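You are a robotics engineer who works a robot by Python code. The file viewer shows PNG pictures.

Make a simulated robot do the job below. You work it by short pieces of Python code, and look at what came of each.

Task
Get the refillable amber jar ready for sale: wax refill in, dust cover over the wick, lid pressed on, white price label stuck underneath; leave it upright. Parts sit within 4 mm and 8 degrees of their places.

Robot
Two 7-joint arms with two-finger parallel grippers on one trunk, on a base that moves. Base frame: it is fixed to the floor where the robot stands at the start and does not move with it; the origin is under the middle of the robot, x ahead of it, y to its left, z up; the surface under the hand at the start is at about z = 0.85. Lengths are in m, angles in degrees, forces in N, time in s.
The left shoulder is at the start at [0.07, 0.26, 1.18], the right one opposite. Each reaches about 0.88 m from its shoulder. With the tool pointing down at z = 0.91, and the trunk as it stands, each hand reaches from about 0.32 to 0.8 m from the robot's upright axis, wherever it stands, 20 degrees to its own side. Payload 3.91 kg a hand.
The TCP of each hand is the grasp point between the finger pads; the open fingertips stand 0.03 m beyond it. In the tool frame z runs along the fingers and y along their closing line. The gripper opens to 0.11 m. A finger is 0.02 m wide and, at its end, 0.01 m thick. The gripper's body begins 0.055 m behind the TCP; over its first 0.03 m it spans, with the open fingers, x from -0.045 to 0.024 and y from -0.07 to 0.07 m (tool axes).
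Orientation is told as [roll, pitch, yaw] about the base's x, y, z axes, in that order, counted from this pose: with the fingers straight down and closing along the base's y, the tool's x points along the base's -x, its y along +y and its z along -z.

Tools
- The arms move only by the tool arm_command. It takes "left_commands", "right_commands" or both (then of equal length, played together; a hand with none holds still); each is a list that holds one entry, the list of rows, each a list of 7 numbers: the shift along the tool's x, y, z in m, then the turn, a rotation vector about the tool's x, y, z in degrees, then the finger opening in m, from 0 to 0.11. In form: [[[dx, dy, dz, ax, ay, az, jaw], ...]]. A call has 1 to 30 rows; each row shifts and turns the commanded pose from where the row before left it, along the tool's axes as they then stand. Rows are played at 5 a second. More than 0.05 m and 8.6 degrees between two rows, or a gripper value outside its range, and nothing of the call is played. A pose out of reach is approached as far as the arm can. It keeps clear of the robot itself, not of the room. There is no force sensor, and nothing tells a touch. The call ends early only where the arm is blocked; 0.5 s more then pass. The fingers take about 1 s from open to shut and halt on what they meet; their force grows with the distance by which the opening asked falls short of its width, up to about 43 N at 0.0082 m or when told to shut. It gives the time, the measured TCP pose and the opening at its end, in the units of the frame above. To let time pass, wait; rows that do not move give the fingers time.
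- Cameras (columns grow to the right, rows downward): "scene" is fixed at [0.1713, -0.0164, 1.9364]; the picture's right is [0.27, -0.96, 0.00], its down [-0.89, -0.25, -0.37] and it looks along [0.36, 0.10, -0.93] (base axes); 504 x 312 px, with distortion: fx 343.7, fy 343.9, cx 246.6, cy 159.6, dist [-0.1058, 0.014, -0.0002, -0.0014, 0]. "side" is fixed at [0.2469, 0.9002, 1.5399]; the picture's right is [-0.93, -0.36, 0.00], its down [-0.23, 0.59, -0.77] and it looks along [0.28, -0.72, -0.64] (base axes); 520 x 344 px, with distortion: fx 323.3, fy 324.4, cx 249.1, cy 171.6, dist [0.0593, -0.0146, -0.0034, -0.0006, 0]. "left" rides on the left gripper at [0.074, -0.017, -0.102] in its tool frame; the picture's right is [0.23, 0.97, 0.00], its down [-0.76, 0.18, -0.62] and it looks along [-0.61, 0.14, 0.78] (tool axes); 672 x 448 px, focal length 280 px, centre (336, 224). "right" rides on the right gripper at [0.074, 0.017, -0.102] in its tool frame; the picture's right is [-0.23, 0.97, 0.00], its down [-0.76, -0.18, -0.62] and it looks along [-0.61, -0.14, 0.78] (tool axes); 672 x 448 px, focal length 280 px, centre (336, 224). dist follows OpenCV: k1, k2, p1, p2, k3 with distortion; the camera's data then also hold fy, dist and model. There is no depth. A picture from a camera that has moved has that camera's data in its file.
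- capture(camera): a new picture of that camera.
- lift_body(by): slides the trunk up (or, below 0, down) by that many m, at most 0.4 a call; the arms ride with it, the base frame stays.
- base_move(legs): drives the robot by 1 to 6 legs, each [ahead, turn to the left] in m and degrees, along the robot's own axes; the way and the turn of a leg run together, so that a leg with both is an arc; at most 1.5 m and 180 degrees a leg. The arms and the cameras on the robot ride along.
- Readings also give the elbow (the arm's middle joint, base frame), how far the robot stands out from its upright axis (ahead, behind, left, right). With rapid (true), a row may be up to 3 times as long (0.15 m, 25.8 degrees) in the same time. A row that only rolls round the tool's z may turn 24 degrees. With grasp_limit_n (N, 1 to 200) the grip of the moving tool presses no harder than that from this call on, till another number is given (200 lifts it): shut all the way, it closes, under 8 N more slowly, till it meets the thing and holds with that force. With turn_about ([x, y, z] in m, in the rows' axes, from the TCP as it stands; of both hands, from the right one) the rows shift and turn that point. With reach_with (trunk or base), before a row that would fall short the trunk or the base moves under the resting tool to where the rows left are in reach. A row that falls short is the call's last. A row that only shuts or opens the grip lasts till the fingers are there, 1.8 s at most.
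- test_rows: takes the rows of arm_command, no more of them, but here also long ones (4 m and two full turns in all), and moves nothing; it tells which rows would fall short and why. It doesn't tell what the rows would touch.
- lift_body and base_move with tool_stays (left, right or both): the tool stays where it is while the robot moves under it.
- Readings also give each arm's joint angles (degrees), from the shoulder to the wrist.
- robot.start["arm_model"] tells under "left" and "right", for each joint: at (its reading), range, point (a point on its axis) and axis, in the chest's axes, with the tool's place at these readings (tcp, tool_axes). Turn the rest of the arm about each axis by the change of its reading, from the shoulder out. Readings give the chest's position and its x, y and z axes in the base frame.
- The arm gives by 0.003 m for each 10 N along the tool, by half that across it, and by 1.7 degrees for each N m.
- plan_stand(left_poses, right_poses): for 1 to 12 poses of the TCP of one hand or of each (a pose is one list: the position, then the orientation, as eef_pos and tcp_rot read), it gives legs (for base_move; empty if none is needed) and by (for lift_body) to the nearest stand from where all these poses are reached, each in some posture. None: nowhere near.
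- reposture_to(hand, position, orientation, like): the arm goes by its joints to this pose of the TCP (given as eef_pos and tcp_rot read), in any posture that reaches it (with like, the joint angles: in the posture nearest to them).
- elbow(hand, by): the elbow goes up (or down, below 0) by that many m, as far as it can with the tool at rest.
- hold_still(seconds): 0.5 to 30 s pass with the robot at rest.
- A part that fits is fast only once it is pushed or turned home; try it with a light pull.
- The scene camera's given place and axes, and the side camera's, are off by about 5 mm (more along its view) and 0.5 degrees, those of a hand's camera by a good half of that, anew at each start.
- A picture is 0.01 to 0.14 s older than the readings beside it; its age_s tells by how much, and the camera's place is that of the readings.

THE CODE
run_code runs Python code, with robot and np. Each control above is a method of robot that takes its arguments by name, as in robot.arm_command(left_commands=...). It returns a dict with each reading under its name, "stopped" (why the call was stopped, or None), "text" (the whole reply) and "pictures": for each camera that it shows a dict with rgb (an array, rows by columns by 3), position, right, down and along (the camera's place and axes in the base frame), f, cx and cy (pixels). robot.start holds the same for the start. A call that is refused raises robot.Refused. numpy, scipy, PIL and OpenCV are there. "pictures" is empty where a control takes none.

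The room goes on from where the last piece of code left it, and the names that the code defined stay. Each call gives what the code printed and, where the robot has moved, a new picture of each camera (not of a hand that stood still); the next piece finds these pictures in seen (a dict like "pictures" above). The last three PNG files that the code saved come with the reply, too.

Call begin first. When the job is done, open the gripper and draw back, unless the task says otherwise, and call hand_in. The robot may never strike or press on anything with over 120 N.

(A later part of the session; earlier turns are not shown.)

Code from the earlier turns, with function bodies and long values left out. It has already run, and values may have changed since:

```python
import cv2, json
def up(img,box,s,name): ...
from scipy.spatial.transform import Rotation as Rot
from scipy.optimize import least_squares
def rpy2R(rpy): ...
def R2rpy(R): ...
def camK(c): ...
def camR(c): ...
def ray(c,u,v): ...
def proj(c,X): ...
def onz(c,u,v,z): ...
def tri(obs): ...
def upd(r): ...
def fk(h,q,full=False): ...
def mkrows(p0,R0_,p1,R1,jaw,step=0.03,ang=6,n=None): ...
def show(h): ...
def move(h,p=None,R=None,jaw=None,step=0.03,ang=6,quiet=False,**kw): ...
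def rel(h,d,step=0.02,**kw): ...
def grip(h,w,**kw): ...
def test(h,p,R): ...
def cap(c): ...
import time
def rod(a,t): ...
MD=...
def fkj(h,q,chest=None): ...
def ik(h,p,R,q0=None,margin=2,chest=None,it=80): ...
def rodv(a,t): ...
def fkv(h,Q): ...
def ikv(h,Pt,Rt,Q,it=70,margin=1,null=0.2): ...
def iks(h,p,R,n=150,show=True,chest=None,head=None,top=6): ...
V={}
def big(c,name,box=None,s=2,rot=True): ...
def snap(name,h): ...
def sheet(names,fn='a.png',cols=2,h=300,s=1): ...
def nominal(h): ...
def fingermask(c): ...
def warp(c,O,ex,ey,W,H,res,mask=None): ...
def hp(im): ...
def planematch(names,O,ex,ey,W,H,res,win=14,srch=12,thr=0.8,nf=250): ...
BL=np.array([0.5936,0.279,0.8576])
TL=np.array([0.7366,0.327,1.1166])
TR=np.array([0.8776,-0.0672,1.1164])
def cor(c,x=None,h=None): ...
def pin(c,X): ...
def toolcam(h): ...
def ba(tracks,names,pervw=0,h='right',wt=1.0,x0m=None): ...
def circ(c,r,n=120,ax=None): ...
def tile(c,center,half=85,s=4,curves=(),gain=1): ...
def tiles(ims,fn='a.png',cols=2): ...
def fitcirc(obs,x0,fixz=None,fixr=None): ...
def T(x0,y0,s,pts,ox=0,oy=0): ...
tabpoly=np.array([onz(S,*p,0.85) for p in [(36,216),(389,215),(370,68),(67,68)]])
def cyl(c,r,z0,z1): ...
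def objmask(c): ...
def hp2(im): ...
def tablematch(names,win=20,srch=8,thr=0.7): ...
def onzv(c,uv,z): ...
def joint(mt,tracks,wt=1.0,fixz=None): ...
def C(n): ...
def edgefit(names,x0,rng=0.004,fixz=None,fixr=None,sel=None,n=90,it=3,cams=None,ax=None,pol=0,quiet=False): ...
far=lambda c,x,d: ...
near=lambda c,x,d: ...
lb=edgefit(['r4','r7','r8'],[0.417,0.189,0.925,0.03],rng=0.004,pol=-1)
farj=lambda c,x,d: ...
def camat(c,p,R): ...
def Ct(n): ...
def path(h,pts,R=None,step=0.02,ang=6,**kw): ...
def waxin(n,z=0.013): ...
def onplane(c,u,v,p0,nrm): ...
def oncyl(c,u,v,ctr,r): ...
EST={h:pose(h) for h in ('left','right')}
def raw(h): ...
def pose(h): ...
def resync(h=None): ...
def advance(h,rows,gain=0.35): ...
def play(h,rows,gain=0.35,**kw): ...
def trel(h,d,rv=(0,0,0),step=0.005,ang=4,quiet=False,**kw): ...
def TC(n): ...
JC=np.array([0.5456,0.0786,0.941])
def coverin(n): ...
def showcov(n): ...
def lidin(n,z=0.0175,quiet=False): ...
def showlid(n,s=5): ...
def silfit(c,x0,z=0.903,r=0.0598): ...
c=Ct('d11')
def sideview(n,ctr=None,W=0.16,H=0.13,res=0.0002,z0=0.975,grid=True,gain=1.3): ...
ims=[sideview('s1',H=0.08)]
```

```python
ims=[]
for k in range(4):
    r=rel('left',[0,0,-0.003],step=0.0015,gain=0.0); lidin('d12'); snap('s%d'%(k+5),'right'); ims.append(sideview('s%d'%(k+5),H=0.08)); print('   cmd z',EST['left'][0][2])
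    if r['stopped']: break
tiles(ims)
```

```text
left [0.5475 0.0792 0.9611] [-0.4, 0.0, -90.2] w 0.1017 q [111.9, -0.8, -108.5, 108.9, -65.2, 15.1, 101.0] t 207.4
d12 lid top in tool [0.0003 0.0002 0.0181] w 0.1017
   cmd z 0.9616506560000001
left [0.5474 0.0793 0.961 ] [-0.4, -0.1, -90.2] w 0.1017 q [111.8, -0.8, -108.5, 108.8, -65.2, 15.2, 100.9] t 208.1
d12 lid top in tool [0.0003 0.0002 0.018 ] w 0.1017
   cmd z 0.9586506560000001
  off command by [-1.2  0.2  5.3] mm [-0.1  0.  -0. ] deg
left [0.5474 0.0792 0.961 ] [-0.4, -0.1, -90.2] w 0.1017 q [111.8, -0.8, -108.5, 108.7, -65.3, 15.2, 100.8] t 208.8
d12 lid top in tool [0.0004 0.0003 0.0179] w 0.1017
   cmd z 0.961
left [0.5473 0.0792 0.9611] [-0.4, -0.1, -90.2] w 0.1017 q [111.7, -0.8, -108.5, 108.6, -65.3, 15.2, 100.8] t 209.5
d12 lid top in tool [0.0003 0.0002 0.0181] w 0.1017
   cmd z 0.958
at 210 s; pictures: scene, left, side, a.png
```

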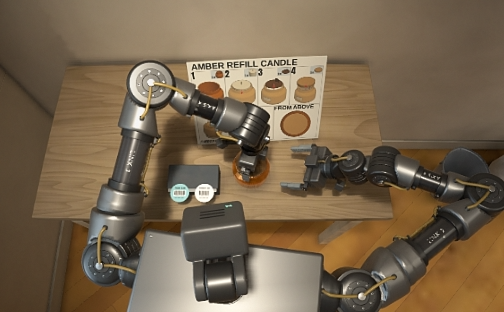

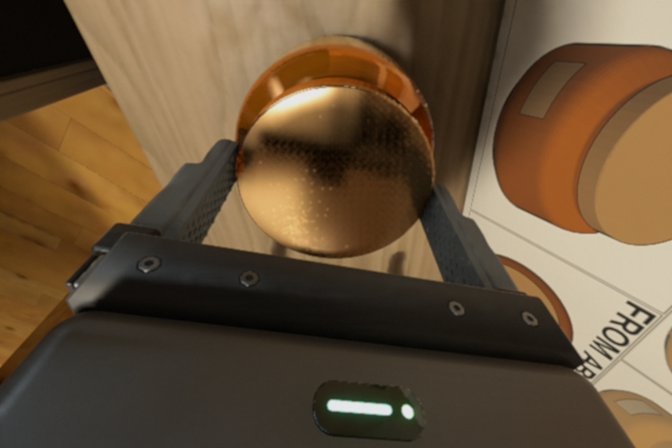

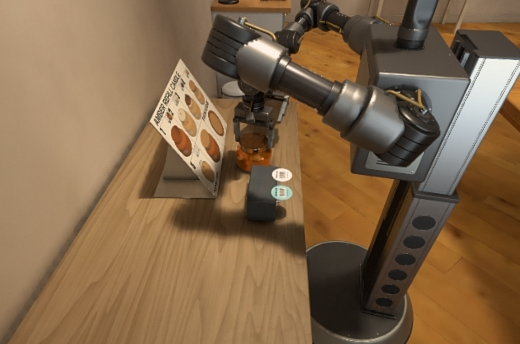

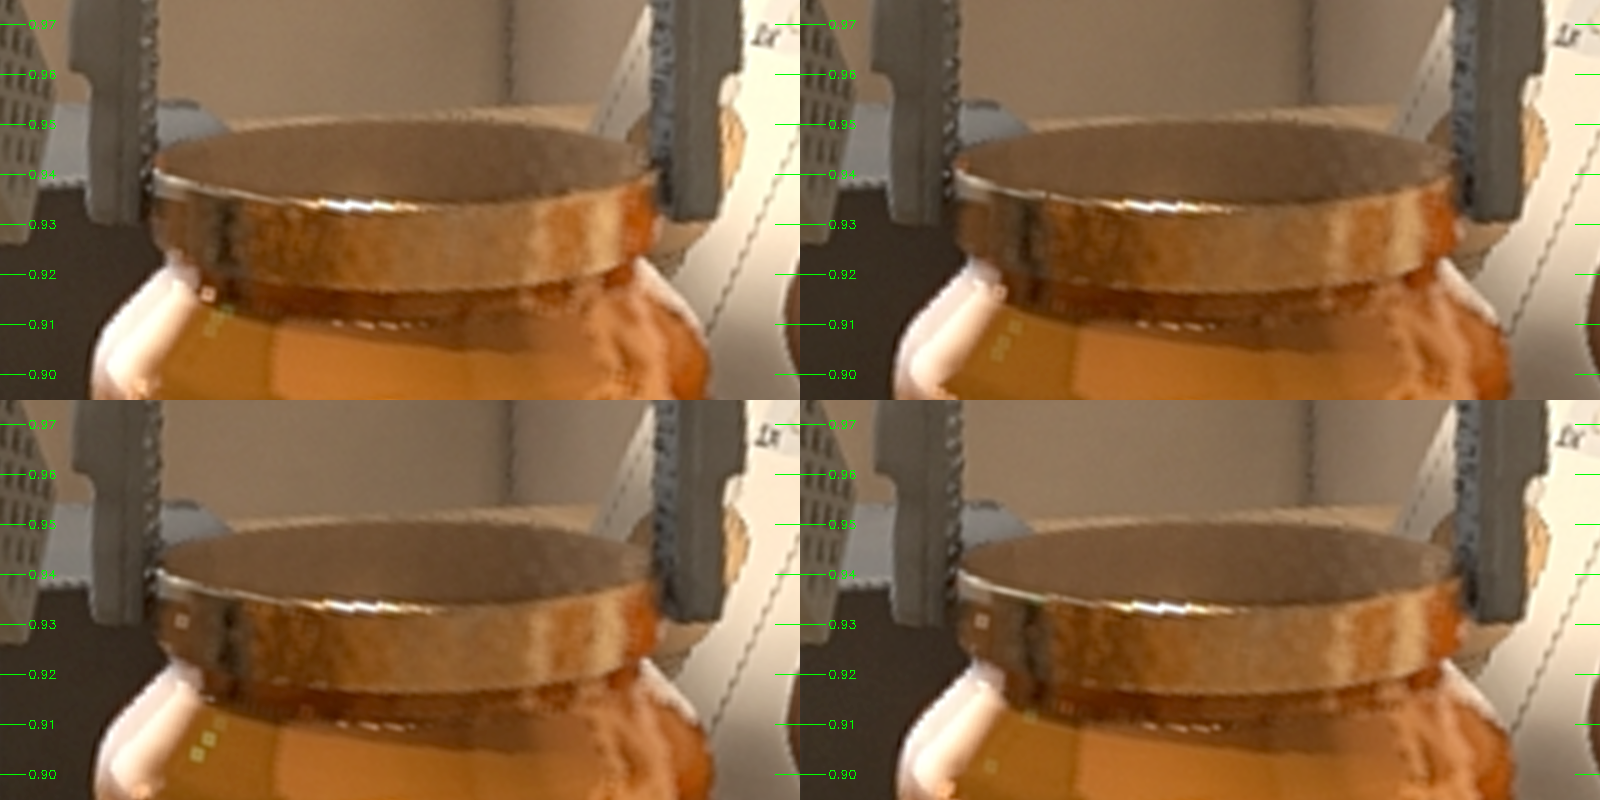

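```python
ims=[]
r=rel('left',[0,0,-0.005],step=0.0015,gain=0.0); upd(robot.hold_still(seconds=0.5)); snap('s9','right'); ims.append(sideview('s9',H=0.145))
for k,dz in enumerate([0.007,0.006,0.006]):
    r=rel('left',[0,0,dz],step=0.0015,gain=0.0); lidin('d12'); snap('s1%d'%k,'right'); ims.append(sideview('s1%d'%k,H=0.145))
tiles(ims)
```

```text
off command by [-0.1 -0.3  6.4] mm [ 0.3 -0.7 -0. ] deg
left [0.5473 0.0789 0.9594] [0.3, 0.2, -90.2] w 0.1017 q [111.5, -1.2, -108.7, 108.6, -65.5, 14.3, 101.1] t 210.6
  off command by [-0.1 -0.1 -7.1] mm [0.2 0.1 0.1] deg
left [0.5472 0.0788 0.9593] [0.2, 0.4, -90.1] w 0.101 q [111.5, -1.2, -108.6, 108.9, -65.6, 14.4, 101.5] t 212.3
d12 lid top in tool [0.0007 0.     0.0146] w 0.101
  off command by [-0.8  1.2 -5.5] mm [-0.   0.3  0.2] deg
left [0.5464 0.08   0.9598] [-0.1, 0.4, -89.9] w 0.101 q [111.8, -1.0, -108.3, 108.9, -65.8, 14.9, 101.5] t 214.2
d12 lid top in tool [0.0007 0.     0.0147] w 0.101
left [0.5476 0.0787 0.9662] [-0.1, 0.4, -89.9] w 0.101 q [112.3, -0.9, -107.9, 108.9, -66.1, 15.5, 101.5] t 215.4
d12 lid top in tool [0.0007 0.     0.0146] w 0.101
at 215 s; pictures: scene, left, side, a.png
```

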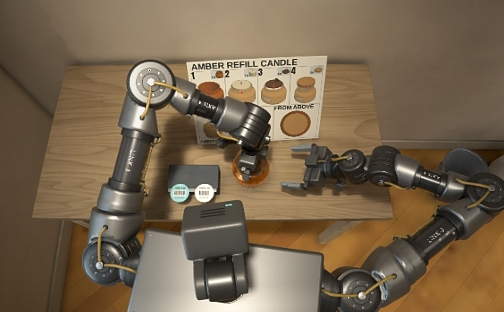

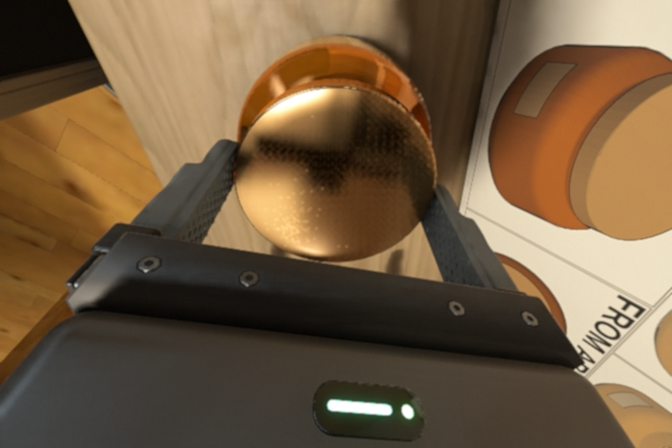

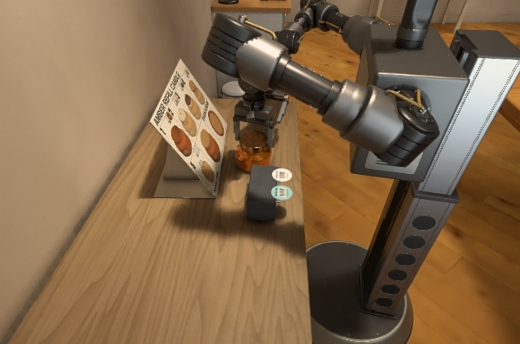

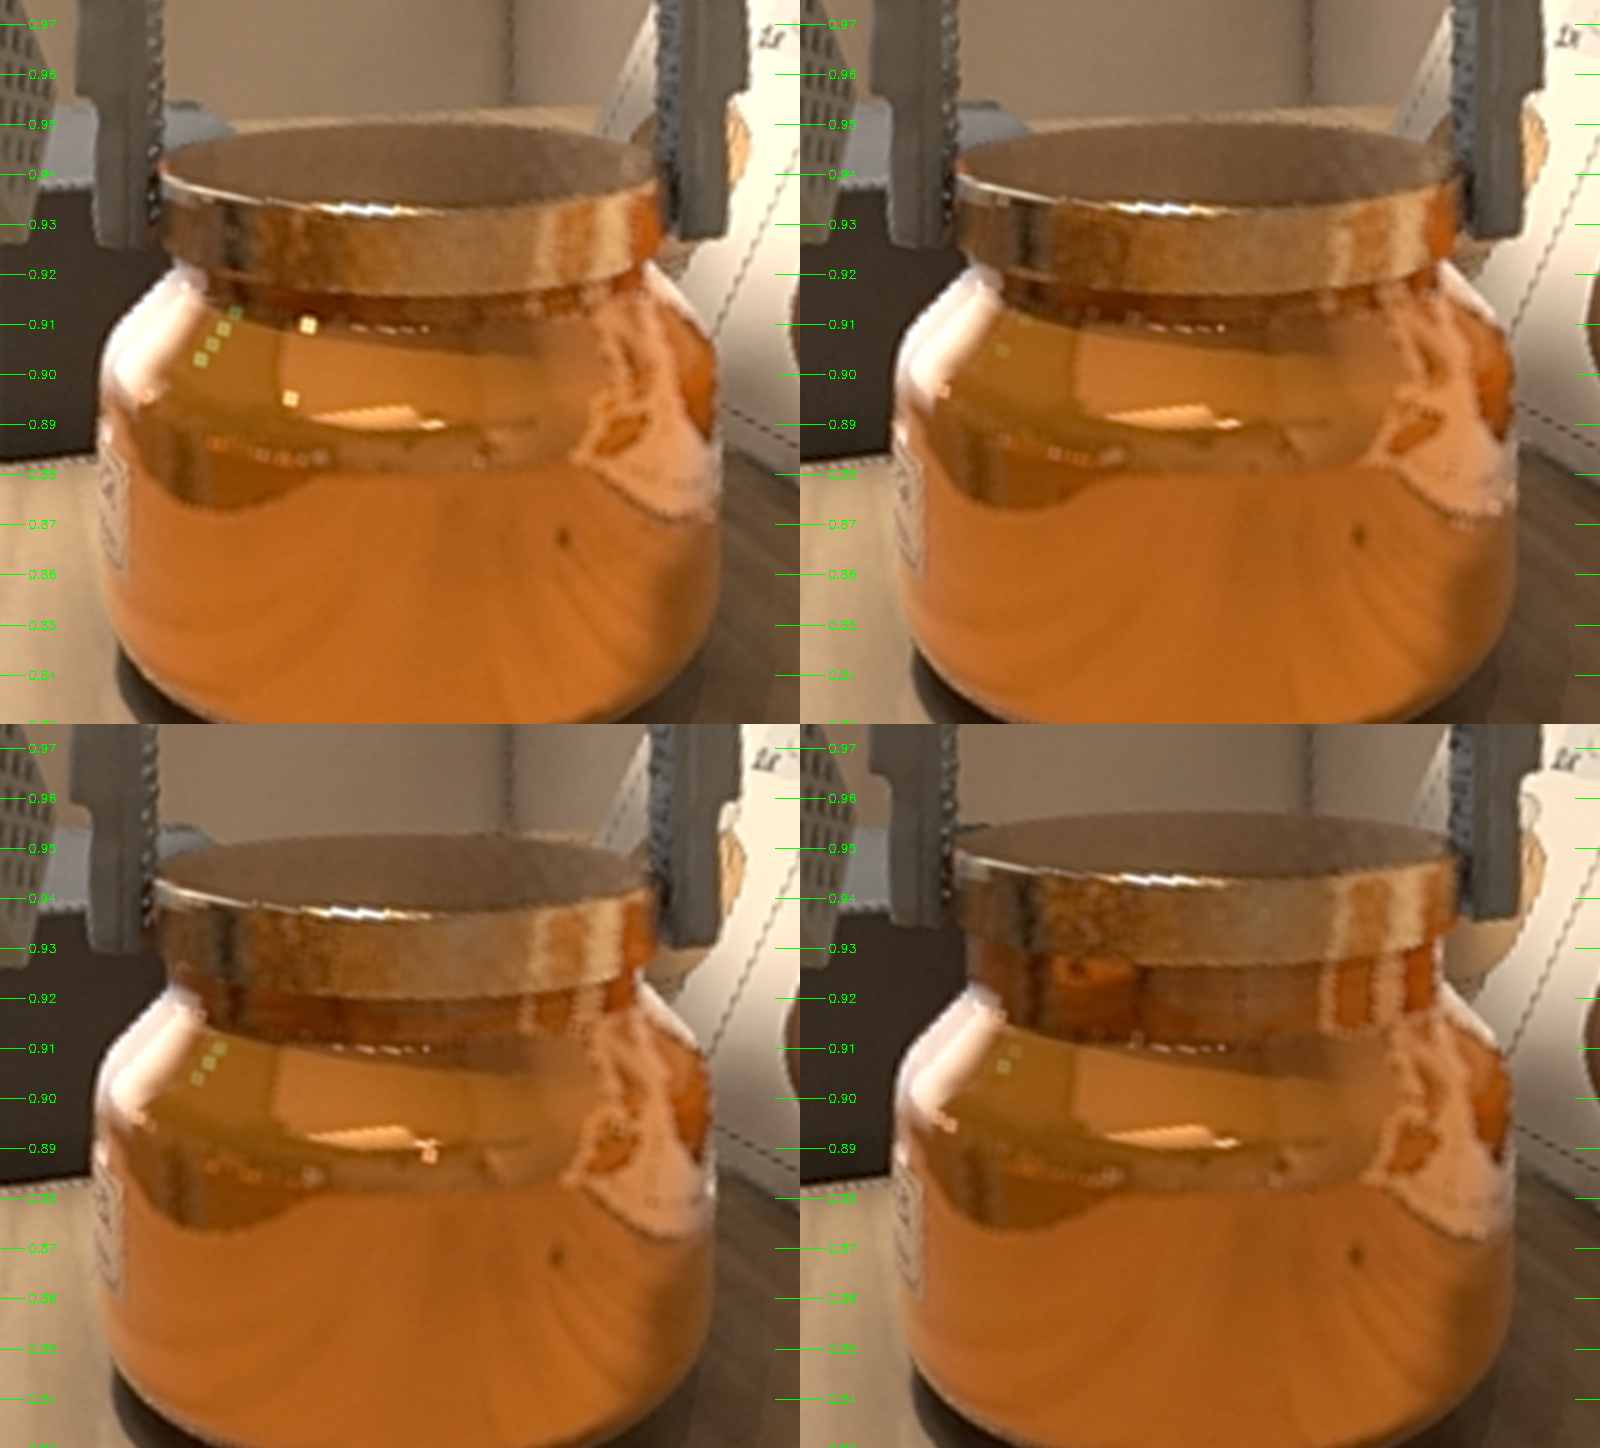

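```python
resync('left')
def sv(n,ref='s9',**kw):
    snap(n,'right'); V[n]['tp']=V[ref]['tp']; V[n]['tR']=V[ref]['tR']; return sideview(n,**kw)
ims=[]
rel('left',[0,0,-0.0095],step=0.002,gain=0); ims.append(sv('s13',H=0.08))
grip('left',0.11); resync('left'); ims.append(sv('s14',H=0.08))
rel('left',[0,0,0.03],step=0.01)
grip('left',0.0)
move('left',[0.547,0.079,0.976],[0,0,-90],step=0.005); ims.append(sv('s15',H=0.08))
tiles(ims)
```

```text
left [0.5468 0.0808 0.9578] [0.0, 0.4, -89.9] w 0.101 q [111.4, -1.1, -108.4, 108.8, -65.9, 14.3, 101.5] t 216.6
left [0.5472 0.0804 0.9576] [-0.3, 0.3, -89.9] w 0.1099 q [111.1, -0.9, -108.4, 108.9, -65.8, 14.5, 101.4] t 217.3
left [0.5472 0.0795 0.9871] [-0.3, 0.2, -89.9] w 0.1099 q [114.2, -0.2, -106.0, 108.8, -67.2, 18.2, 101.2] t 218.5
left [0.5482 0.0798 0.9855] [-0.5, 0.3, -89.9] w 0.0001 q [114.9, -0.3, -106.8, 108.9, -66.2, 18.7, 101.4] t 219.9
left [0.5464 0.079  0.9746] [0.3, 0.0, -90.0] w 0.0001 q [113.7, -0.5, -107.3, 109.4, -65.8, 16.5, 102.0] t 220.9
at 221 s; pictures: scene, left, side, a.png
```

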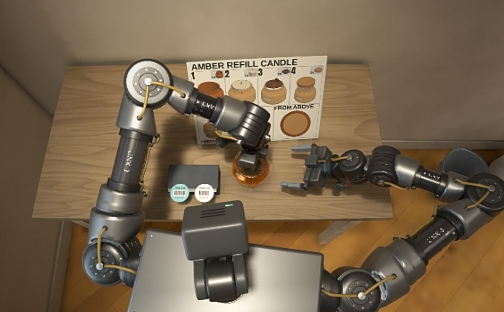

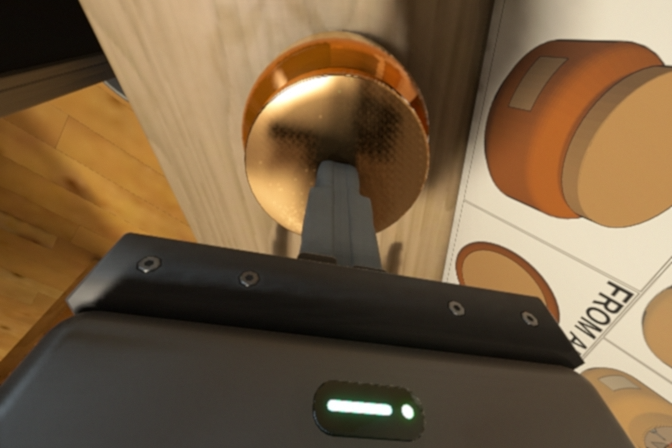

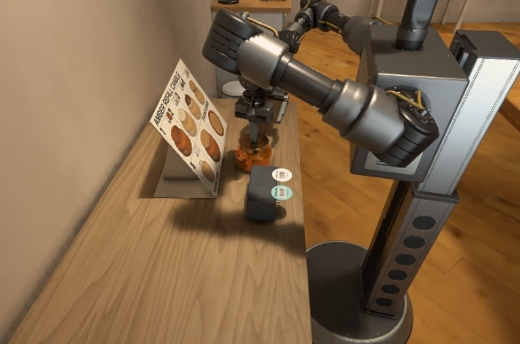

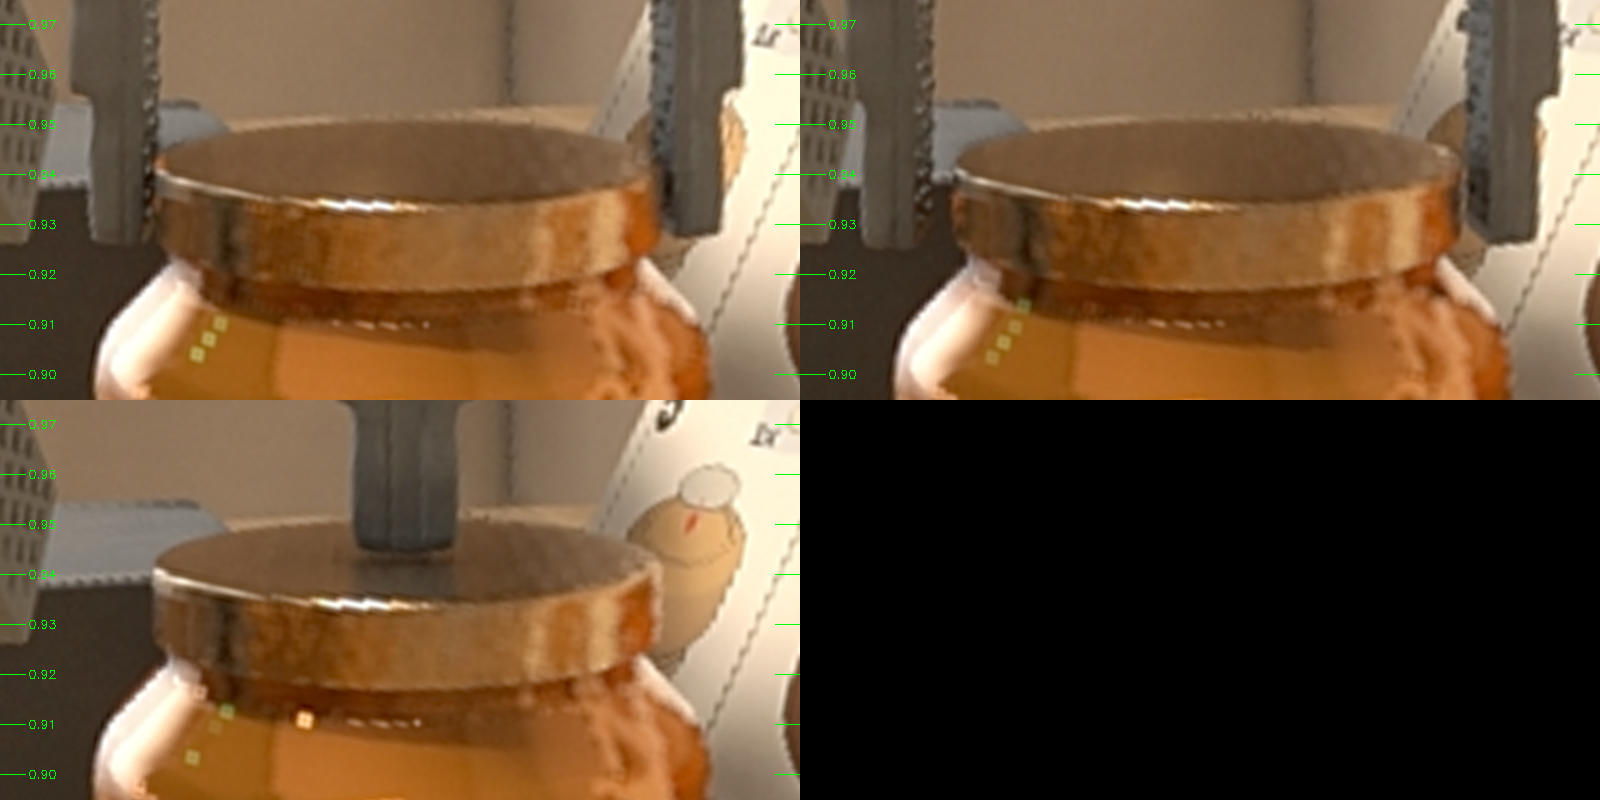

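```python
def lidtrack(im,ref):
    a=cv2.cvtColor(ref,cv2.COLOR_RGB2GRAY).astype(np.float32); b=cv2.cvtColor(im,cv2.COLOR_RGB2GRAY).astype(np.float32); out=[]
    for (y0,y1,x0,x1) in [(190,300,200,330),(185,295,480,620),(300,385,95,190)]:
        r=cv2.matchTemplate(b[max(y0-60,0):y1+15,x0-15:x1+15],a[y0:y1,x0:x1],cv2.TM_CCOEFF_NORMED); _,mx,_,(i,j)=cv2.minMaxLoc(r); out.append(round(-(j-60)*0.2,1))
    return out
ref=ims[2]; ims=[]
for dz in [-0.0085,-0.006,-0.005,0.012,0.012]:
    r=rel('left',[0,0,dz],step=0.002,gain=0); im=sv('s16',H=0.08); ims.append(im); print('   lid L, R, jar (mm):',lidtrack(im,ref))
    if r['stopped']: break
tiles(ims)
```

```text
off command by [0.4 1.  6.4] mm [ 0.  -0.2  0.2] deg
left [0.5472 0.08   0.9734] [0.3, 0.0, -89.8] w 0.0001 q [113.4, -0.5, -107.4, 109.3, -65.8, 16.0, 101.9] t 222.0
   lid L, R, jar (mm): [-0.6, -0.6, 0.8]
  off command by [-0.1  0.   5.9] mm [ 0.1 -0.2 -0.1] deg
left [0.5471 0.08   0.9733] [0.5, 0.1, -89.9] w 0.0001 q [113.3, -0.6, -107.4, 109.3, -65.9, 15.8, 101.8] t 223.1
   lid L, R, jar (mm): [-0.8, -1.0, -0.6]
left [0.547  0.08   0.9732] [0.8, 0.1, -89.8] w 0.0001 q [113.2, -0.6, -107.4, 109.2, -66.0, 15.6, 101.8] t 223.9
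   lid L, R, jar (mm): [-1.2, -1.4, -0.8]
  off command by [ 0.1 -0.1 -6.9] mm [-0.1  0.1  0.2] deg
left [0.5472 0.0799 0.9734] [0.4, 0.0, -89.7] w 0.0001 q [113.2, -0.5, -107.2, 109.3, -66.1, 16.0, 101.9] t 225.6
   lid L, R, jar (mm): [-1.0, -1.0, -0.6]
  off command by [-0.4 -2.3 -4.5] mm [-0.   0.1 -0.2] deg
left [0.5468 0.0776 0.9809] [0.3, 0.0, -89.9] w 0.0001 q [113.9, -0.3, -106.5, 109.3, -66.5, 17.1, 101.8] t 227.3
   lid L, R, jar (mm): [-0.6, -0.4, -0.6]
at 227 s; pictures: scene, left, side, a.png
```

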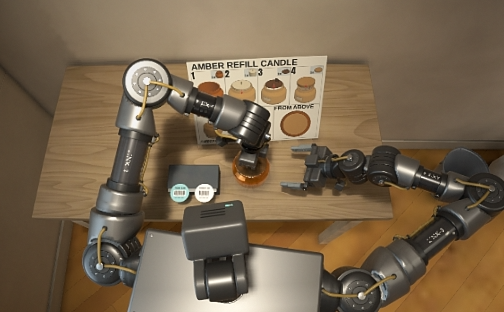

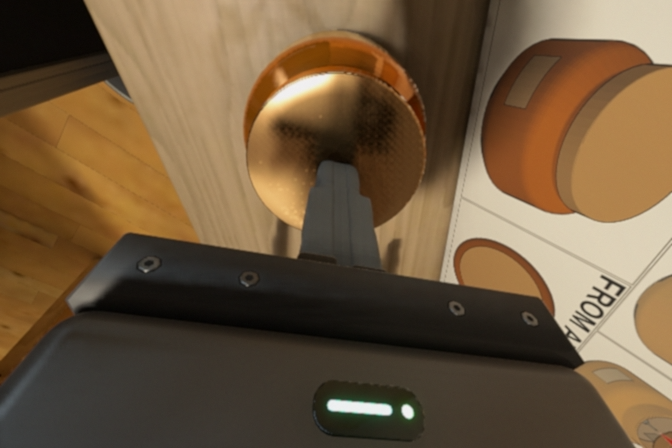

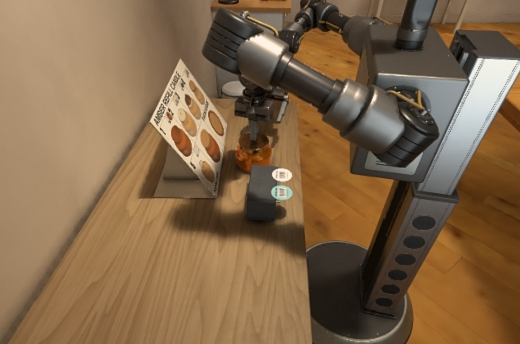

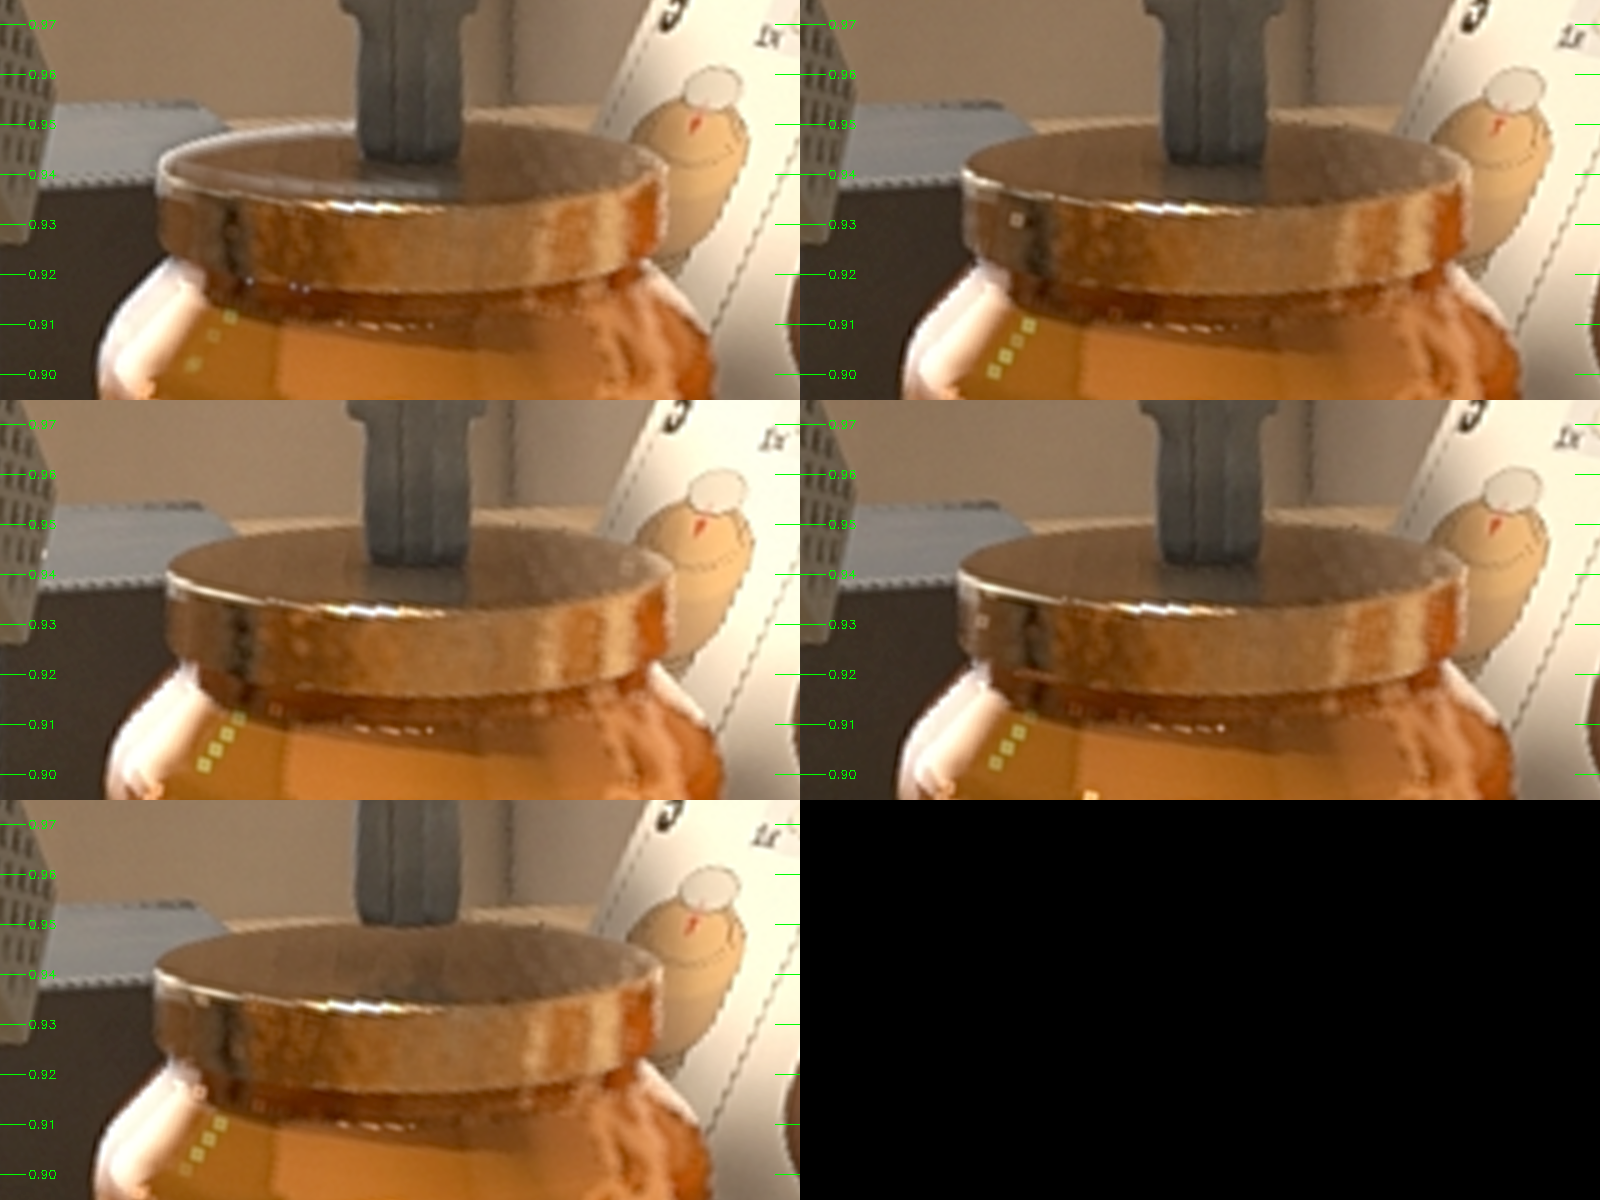

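```python
resync('left')
rel('left',[0,0,0.005]); grip('left',0.11)
move('left',[0.547,0.0785,0.975],[0,0,-90],step=0.005)
t=lidin('d13',z=0.034)
trel('left',[t[0]-0.0005,t[1],t[2]-0.016],step=0.004); t=lidin('d14',z=0.016)
grip('left',0.104); grip('left',0.0); lidin('d15',z=0.016)
def sv2(n): return sv(n,H=0.145)
def track(im,ref):
    a=cv2.cvtColor(ref,cv2.COLOR_RGB2GRAY).astype(np.float32); b=cv2.cvtColor(im,cv2.COLOR_RGB2GRAY).astype(np.float32); out=[]
    for (y0,y1,x0,x1) in [(185,270,200,330),(185,270,480,620),(450,590,85,150),(330,420,670,750),(440,480,40,85)]:
        r=cv2.matchTemplate(b[y0-60:y1+15,x0-15:x1+15],a[y0:y1,x0:x1],cv2.TM_CCOEFF_NORMED); _,mx,_,(i,j)=cv2.minMaxLoc(r); out.append(round(-(j-60)*0.2,1))
    return out
ref=sv2('s17'); ims=[ref]
for k in range(6):
    rel('left',[0,0,0.001],step=0.0005,gain=0); im=sv2('s18'); tr=track(im,ref); print('   lid L,R, jar L,R, backdrop:',tr)
    if tr[0]-tr[2]>1.5: break
ims.append(im); tiles(ims)
```

```text
left [0.5466 0.0796 0.9864] [0.3, 0.0, -89.9] w 0.0001 q [114.4, -0.1, -106.1, 109.3, -66.7, 17.6, 101.7] t 227.9
left [0.5466 0.0793 0.9863] [0.3, 0.0, -89.9] w 0.1099 q [114.4, -0.2, -106.1, 109.2, -66.8, 17.7, 101.7] t 229.3
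left [0.5477 0.0792 0.974 ] [-0.2, 0.0, -90.2] w 0.1099 q [113.0, -0.5, -106.8, 108.8, -66.5, 16.6, 101.1] t 230.4
d13 lid top in tool [0.0021 0.0002 0.0303] w 0.1099
left [0.5464 0.0803 0.9593] [-0.1, 0.0, -90.2] w 0.1099 q [111.8, -0.8, -108.6, 109.1, -65.2, 14.7, 101.4] t 231.7
d14 lid top in tool [0.0005 0.0004 0.0158] w 0.1099
left [0.5466 0.08   0.9591] [-0.1, 0.0, -90.2] w 0.1038 q [111.8, -0.8, -108.6, 109.0, -65.2, 14.7, 101.3] t 232.3
left [0.5467 0.0803 0.9591] [-0.1, 0.0, -90.2] w 0.1014 q [111.8, -0.7, -108.6, 109.2, -65.2, 14.6, 101.3] t 233.2
d15 lid top in tool [0.0006 0.0001 0.0157] w 0.1014
left [0.5466 0.0804 0.9591] [-0.1, 0.1, -90.1] w 0.1014 q [111.8, -0.8, -108.5, 109.2, -65.3, 14.7, 101.4] t 234.1
   lid L,R, jar L,R, backdrop: [0.0, 0.0, -0.2, 0.0, -0.2]
left [0.5468 0.0804 0.9591] [-0.1, 0.0, -90.1] w 0.1014 q [111.8, -0.8, -108.6, 109.1, -65.3, 14.8, 101.3] t 234.7
   lid L,R, jar L,R, backdrop: [0.0, 0.0, 0.0, 0.0, 0.0]
left [0.5461 0.0794 0.9612] [-0.1, 0.0, -90.1] w 0.1014 q [112.1, -0.7, -108.3, 109.2, -65.4, 15.1, 101.4] t 235.7
   lid L,R, jar L,R, backdrop: [4.0, 4.0, 0.2, 1.8, 0.0]
at 236 s; pictures: scene, left, side, a.png
```

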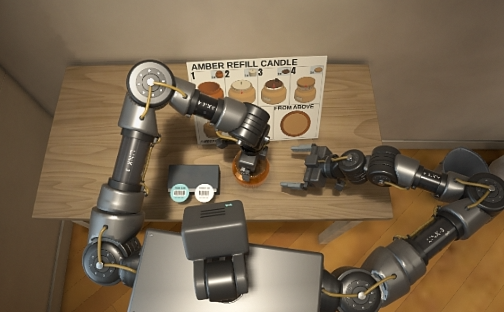

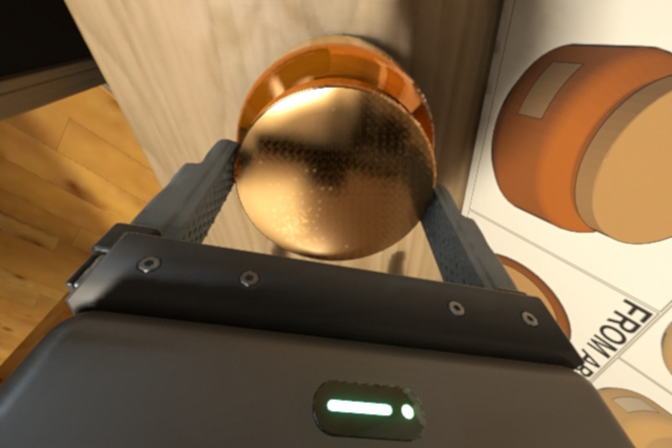

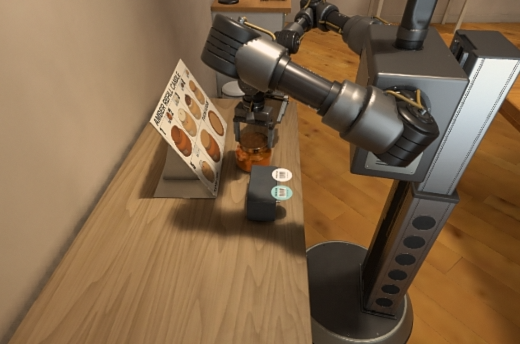

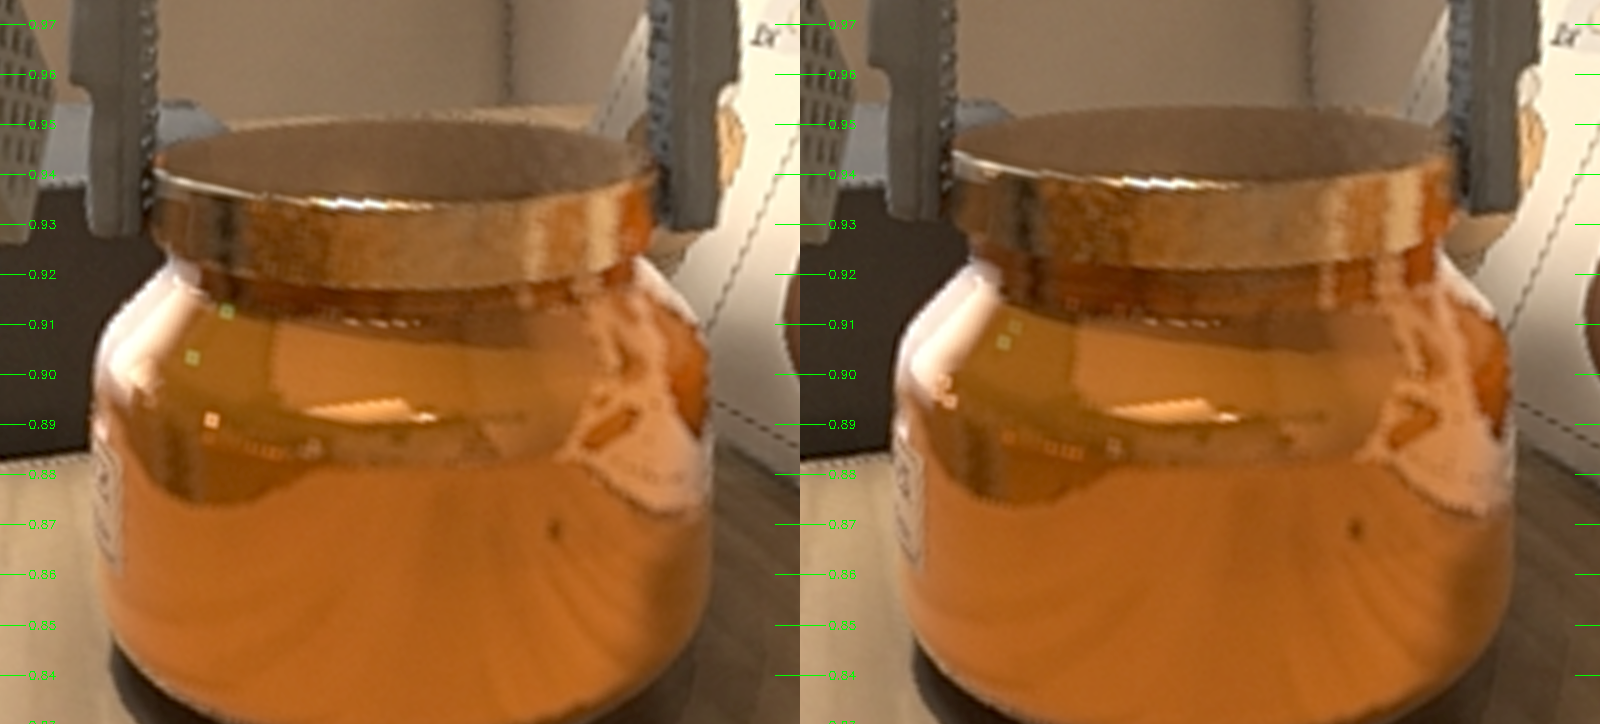

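```python
resync('left')
rel('left',[0,0,-0.006],step=0.0015,gain=0)
grip('left',0.11); rel('left',[0,0,0.03],step=0.01); resync('left')
grip('left',0.0)
move('left',[0.5468,0.0792,0.977],[0,0,-90],step=0.005)
p,_=pose('left'); dz=0.9734-p[2]-0.012
rel('left',[0,0,dz],step=0.002,gain=0); upd(robot.hold_still(seconds=0.5)); a=sv2('s19')
rel('left',[0,0,0.04],step=0.004); resync('left'); b=sv2('s20'); print(track(a,ref),track(b,ref))
grip('left',0.11); move('left',[0.5468,0.0792,1.01],[0,0,-90]); snap('d16','left')
tiles([a,b])
# table edge
def edgeline(names):
    pts=[]
    for n in names:
        c=C(n); m=objmask(c); img=cv2.GaussianBlur(c['rgb'].astype(np.float32),(0,0),0.7); k=0
        for s in np.linspace(0.25,0.98,70):
            p0=tabpoly[0]*(1-s)+tabpoly[1]*s; X=p0+np.outer(np.linspace(-0.025,0.012,75),[0.961,0.277,0]); Y=(X-c['position'])@np.array(c['along'])
            if Y.min()<0.05 or np.linalg.norm(p0-c['position'])>0.42: continue
            uv=pin(c,X).astype(np.float32)
            if uv.min()<2 or uv[:,0].max()>669 or uv[:,1].max()>445 or not m[uv[:,1].astype(int),uv[:,0].astype(int)].all(): continue
            pr=cv2.remap(img,uv[None,:,0],uv[None,:,1],cv2.INTER_CUBIC)[0]; g=np.linalg.norm(np.gradient(pr,axis=0),axis=1); i=g.argmax()
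            if 2<i<72 and g[i]>3: pts.append(np.r_[X[i,:2],names.index(n)])
    return np.array(pts)
en=['r3','r4','r5','r6','r7','r8','r9','r10','j1','j2','j3','w14','w15','c14','c15','c4']
E=edgeline(en); s=least_squares(lambda x:(E[:,0]*np.cos(x[0])+E[:,1]*np.sin(x[0])-x[1])*1000,[0.28,0.39],loss='cauchy',f_scale=0.7); print(np.degrees(s.x[0]),s.x[1])
print({n:(int((E[:,2]==i).sum()),round(float(np.median(s.fun[E[:,2]==i])),1)) for i,n in enumerate(en) if (E[:,2]==i).any()})
TA,NE=s.x; Nn=np.array([np.cos(TA),np.sin(TA),0]); Tt=np.array([np.sin(TA),-np.cos(TA),0]); Z=np.array([0,0,1.])
def W(n,t,z): return Nn*(NE+n)+Tt*t+Z*z
def nt(p): return np.array([p[0]*Nn[0]+p[1]*Nn[1]-NE,p[0]*Tt[0]+p[1]*Tt[1],p[2]])
for k,p in dict(jar=JC,label=lb[:3],cardBL=BL,cardTR=TR,cardTL=TL,corner=tabpoly[1],base=[0.1303,0.0174,0]).items(): print(k,nt(p))
```

```text
off command by [ 0.5 -0.6  5.2] mm [ 0.   0.1 -0.1] deg
left [0.5466 0.0788 0.9604] [-0.2, 0.0, -90.2] w 0.1014 q [111.7, -0.8, -108.5, 109.0, -65.3, 14.7, 101.3] t 236.8
left [0.5468 0.0795 0.9561] [-0.2, 0.0, -90.2] w 0.1102 q [111.4, -0.8, -108.7, 109.1, -65.3, 14.4, 101.3] t 237.6
left [0.5471 0.0803 0.9867] [-0.2, 0.0, -90.2] w 0.1102 q [114.4, 0.1, -106.2, 109.3, -66.7, 17.9, 101.3] t 238.7
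left [0.5471 0.0804 0.9865] [-0.2, 0.0, -90.2] w 0.0 q [114.4, 0.1, -106.2, 109.3, -66.7, 17.9, 101.3] t 240.1
left [0.5468 0.0775 0.9771] [-0.2, 0.1, -90.2] w 0.0 q [113.3, -0.5, -106.7, 109.1, -66.5, 16.8, 101.4] t 241.0
  off command by [-1.   0.3 12.1] mm [ 0.1 -0.4 -0. ] deg
left [0.5458 0.0789 0.9735] [0.3, 0.1, -90.1] w 0.0 q [112.7, -0.6, -107.0, 108.9, -66.6, 15.9, 101.2] t 242.8
  off command by [  0.5  -0.8 -12.7] mm [0.  0.4 0. ] deg
left [0.5463 0.0781 1.0008] [-0.1, 0.1, -90.1] w 0.0 q [116.1, 0.2, -105.4, 109.1, -67.0, 19.8, 101.3] t 245.9
[-1.0, -0.8, -0.6, -1.4, -0.4] [-0.4, 0.0, -0.4, 0.0, -0.4]
left [0.5481 0.0784 0.9996] [-0.1, 0.1, -90.1] w 0.1103 q [116.1, 0.2, -105.4, 109.0, -67.0, 19.9, 101.2] t 247.2
left [0.5476 0.0789 1.0096] [-0.1, 0.1, -90.1] w 0.1103 q [117.1, 0.6, -104.7, 109.0, -67.5, 21.1, 101.0] t 247.8
16.35275769425349 0.38751607965803475
{'r3': (20, -1.1), 'r4': (23, -1.9), 'r5': (12, -0.3), 'r6': (13, 0.1), 'r7': (19, 0.5), 'r8': (23, 0.3), 'r9': (16, -0.5), 'r10': (14, 0.3), 'j1': (10, -0.1), 'j2': (9, -0.4), 'j3': (7, -0.3), 'w14': (9, -0.9), 'w15': (6, -0.8), 'c14': (14, 1.4), 'c15': (12, 0.5), 'c4': (13, 1.1)}
jar [0.1581 0.0782 0.941 ]
label [ 0.0663 -0.0651  0.9255]
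cardBL [ 0.2606 -0.1006  0.8576]
cardTR [0.4357 0.3116 1.1164]
cardTL [ 0.4114 -0.1064  1.1166]
corner [0.01   0.5325 0.85  ]
base [-0.2576  0.02    0.    ]
at 248 s; pictures: scene, left, side, a.png
```

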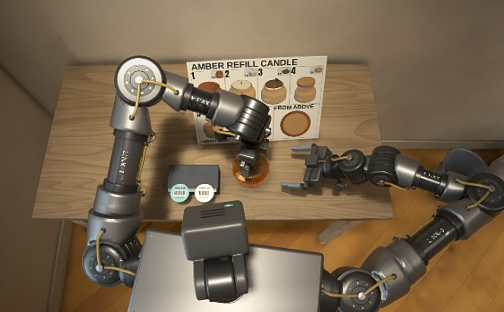

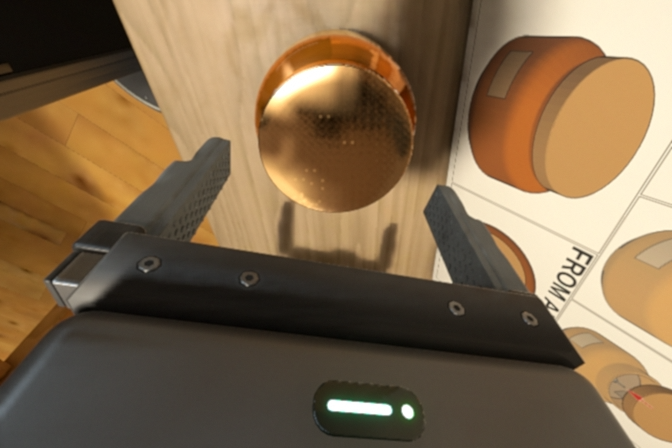

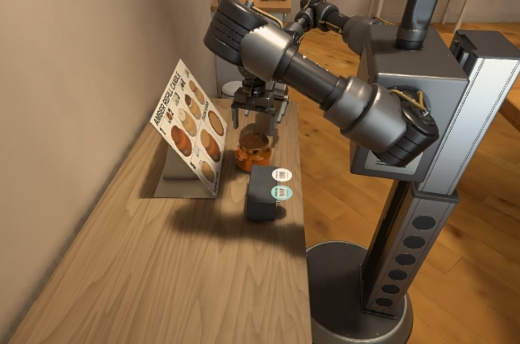

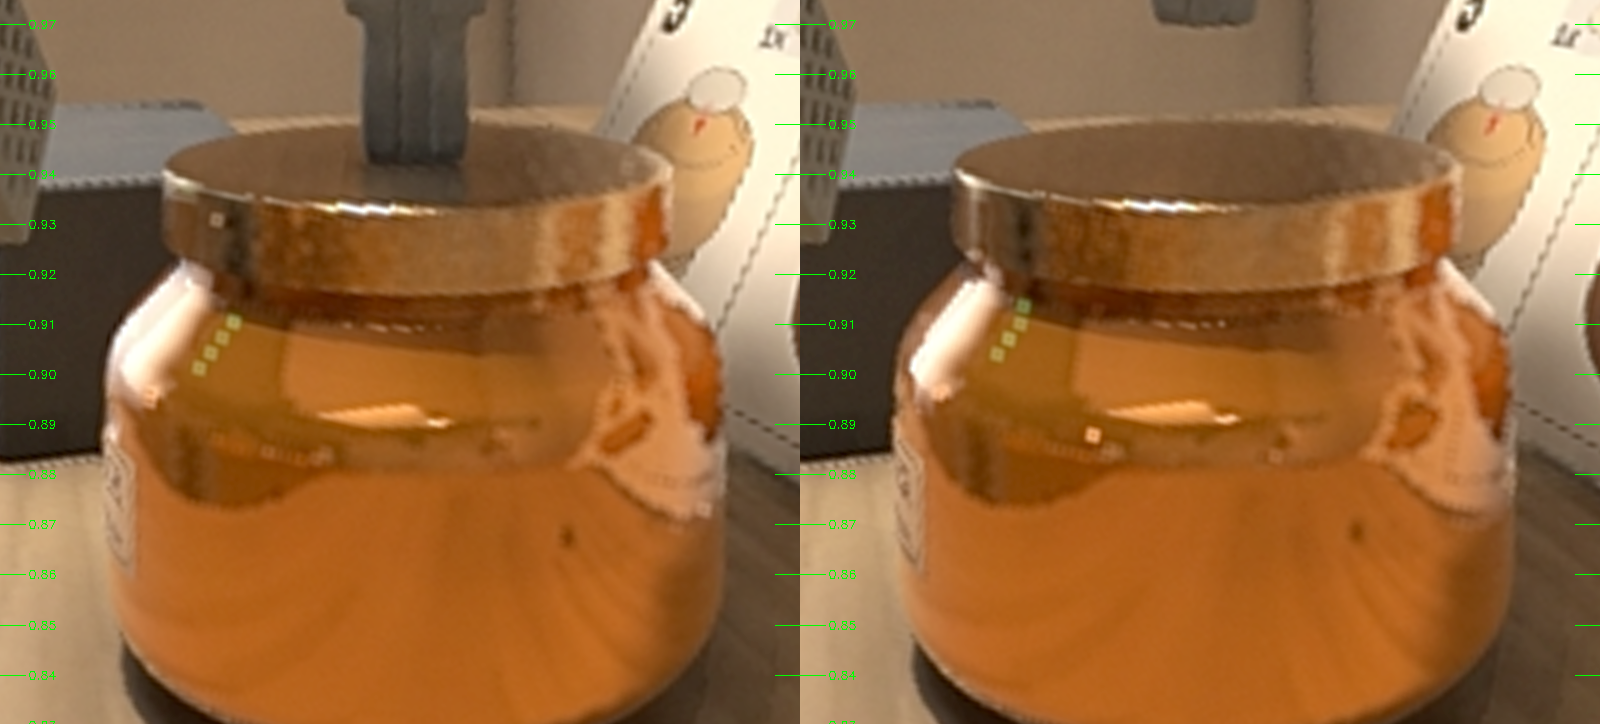

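```python
def Rcl(pitch,roll):
    # tool z toward the table, pitched down; roll 0: tool y up
    z=Nn*np.cos(np.radians(pitch))-Z*np.sin(np.radians(pitch)); y=Z*np.cos(np.radians(pitch))+Nn*np.sin(np.radians(pitch)); x=np.cross(y,z)
    return np.c_[x,y,z]@Rot.from_euler('z',roll,degrees=True).as_matrix()
TJ=0.20; JT=np.array([0,0,0.048])
def jp(n,z,pitch,roll=0,t=TJ): R=Rcl(pitch,roll); return W(n,t,z)-R@JT,R
keys=[jp(-0.05,0.897,0),jp(0.015,0.897,0),jp(0.015,0.945,0),jp(0.06,0.945,0),jp(0.10,0.945,0),jp(0.10,0.945,20),jp(0.10,0.945,40),jp(0.10,0.945,60),jp(0.10,0.945,75)]
def follow(h,keys,stands,n=12):
    S_=len(stands); rg=MD[h]['rg']; rs=np.random.RandomState(1); Q=rs.uniform(rg[:,0],rg[:,1],(S_*n,7)); mg=np.full(S_*n,99.); Qs=[]
    Cs=np.repeat([Rot.from_euler('z',s[2],degrees=True).as_matrix() for s in stands],n,0); cs=np.repeat([W(s[0],s[1],s[3]) for s in stands],n,0)
    for k,(p,R) in enumerate(keys):
        Q2,e,pts=ikv(h,np.einsum('nji,nj->ni',Cs,p-cs),Cs.transpose(0,2,1)@R,Q,it=60 if k==0 else 22)
        m=np.minimum(Q2-rg[:,0],rg[:,1]-Q2)[:,:6].min(1); m[e>0.003]=-1
        if k: m[np.abs(Q2-Q).max(1)>50]=-1
        mg=np.minimum(mg,m); Q=Q2; Qs.append(Q2)
    return mg.reshape(S_,n),np.array(Qs).reshape(len(keys),S_,n,7)
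stands=[(n,t,np.degrees(TA)+dh,z) for n in (-0.42,-0.5,-0.58) for t in (-0.15,0,0.15,0.3) for dh in (-25,0,25) for z in (1.1,1.2,1.3)]
t0=time.time(); mg,Qs=follow('right',keys,stands); print(time.time()-t0)
for i in np.argsort(-mg.max(1))[:14]:
    j=mg[i].argmax(); print(np.round(stands[i],2),round(mg[i,j]),np.round(Qs[1,i,j]).astype(int),np.round(Qs[-1,i,j]).astype(int))
```

```text
5.36820912361145
[-0.58  0.15 16.35  1.3 ] 11 [  5  -2 -49  85  48  -2  92] [  49  -12  -32   65   43 -103   81]
[-0.58 -0.15 -8.65  1.2 ] 10 [ 12  -1 -12  95 -14 -16  95] [ 77 -13  -3  24 -39 -86 118]
[-0.58 -0.15 -8.65  1.3 ] 10 [ 37  21 -84  74  42  -9 139] [ 70 -13  -9  20 -25 -75 106]
[-0.5  -0.15 -8.65  1.3 ] 9 [  5  16 -33  92   8   0 107] [  51  -14    6   59  -57 -101  125]
[-0.58 -0.15 -8.65  1.1 ] 8 [ 45  31 -72 107  28 -35 132] [ 87 -15   4  20 -37 -93 115]
[-0.58  0.   16.35  1.3 ] 8 [  1  16 -40  97  40  -6 102] [  41   -4   -4   81   -6 -107  101]
[-0.58 -0.15 16.35  1.3 ] 6 [ -7   3  15  97 -14   0  95] [  46    0   27   75  -46 -109  110]
[-0.5   0.   -8.65  1.3 ] 2 [ -2   0 -37  93  12  -1  88] [  43  -21  -24   69    1 -102   96]
[-0.5  -0.15 -8.65  1.2 ] 1 [  1   4 -11 109 -15 -18  99] [  54  -18    1   72  -20 -114   95]
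[-0.42  0.   -8.65  1.3 ] 1 [  2  17 -66 102  41  -4  98] [  36  -13  -40   91   25 -114   85]
[-0.5   0.   -8.65  1.2 ] 1 [  3   4 -47 110  23 -20  87] [  53  -22  -30   73   21 -114   83]
[-0.42 -0.15 41.35  1.3 ] -1 [  32  -17   91  143   83 -114  -54] [ -22   53   -5  140   83 -114   70]
[-0.42 -0.15 41.35  1.2 ] -1 [ -65   60  -20   92   83   19 -171] [  -7  134  -34  136  -25   -7 -117]
[-0.42 -0.15 -8.65  1.1 ] -1 [ -65  146   36  143  -69 -114  -76] [ -65  146   99   86  -83  -13 -151]
at 248 s; pictures: none, as the robot has not moved
```

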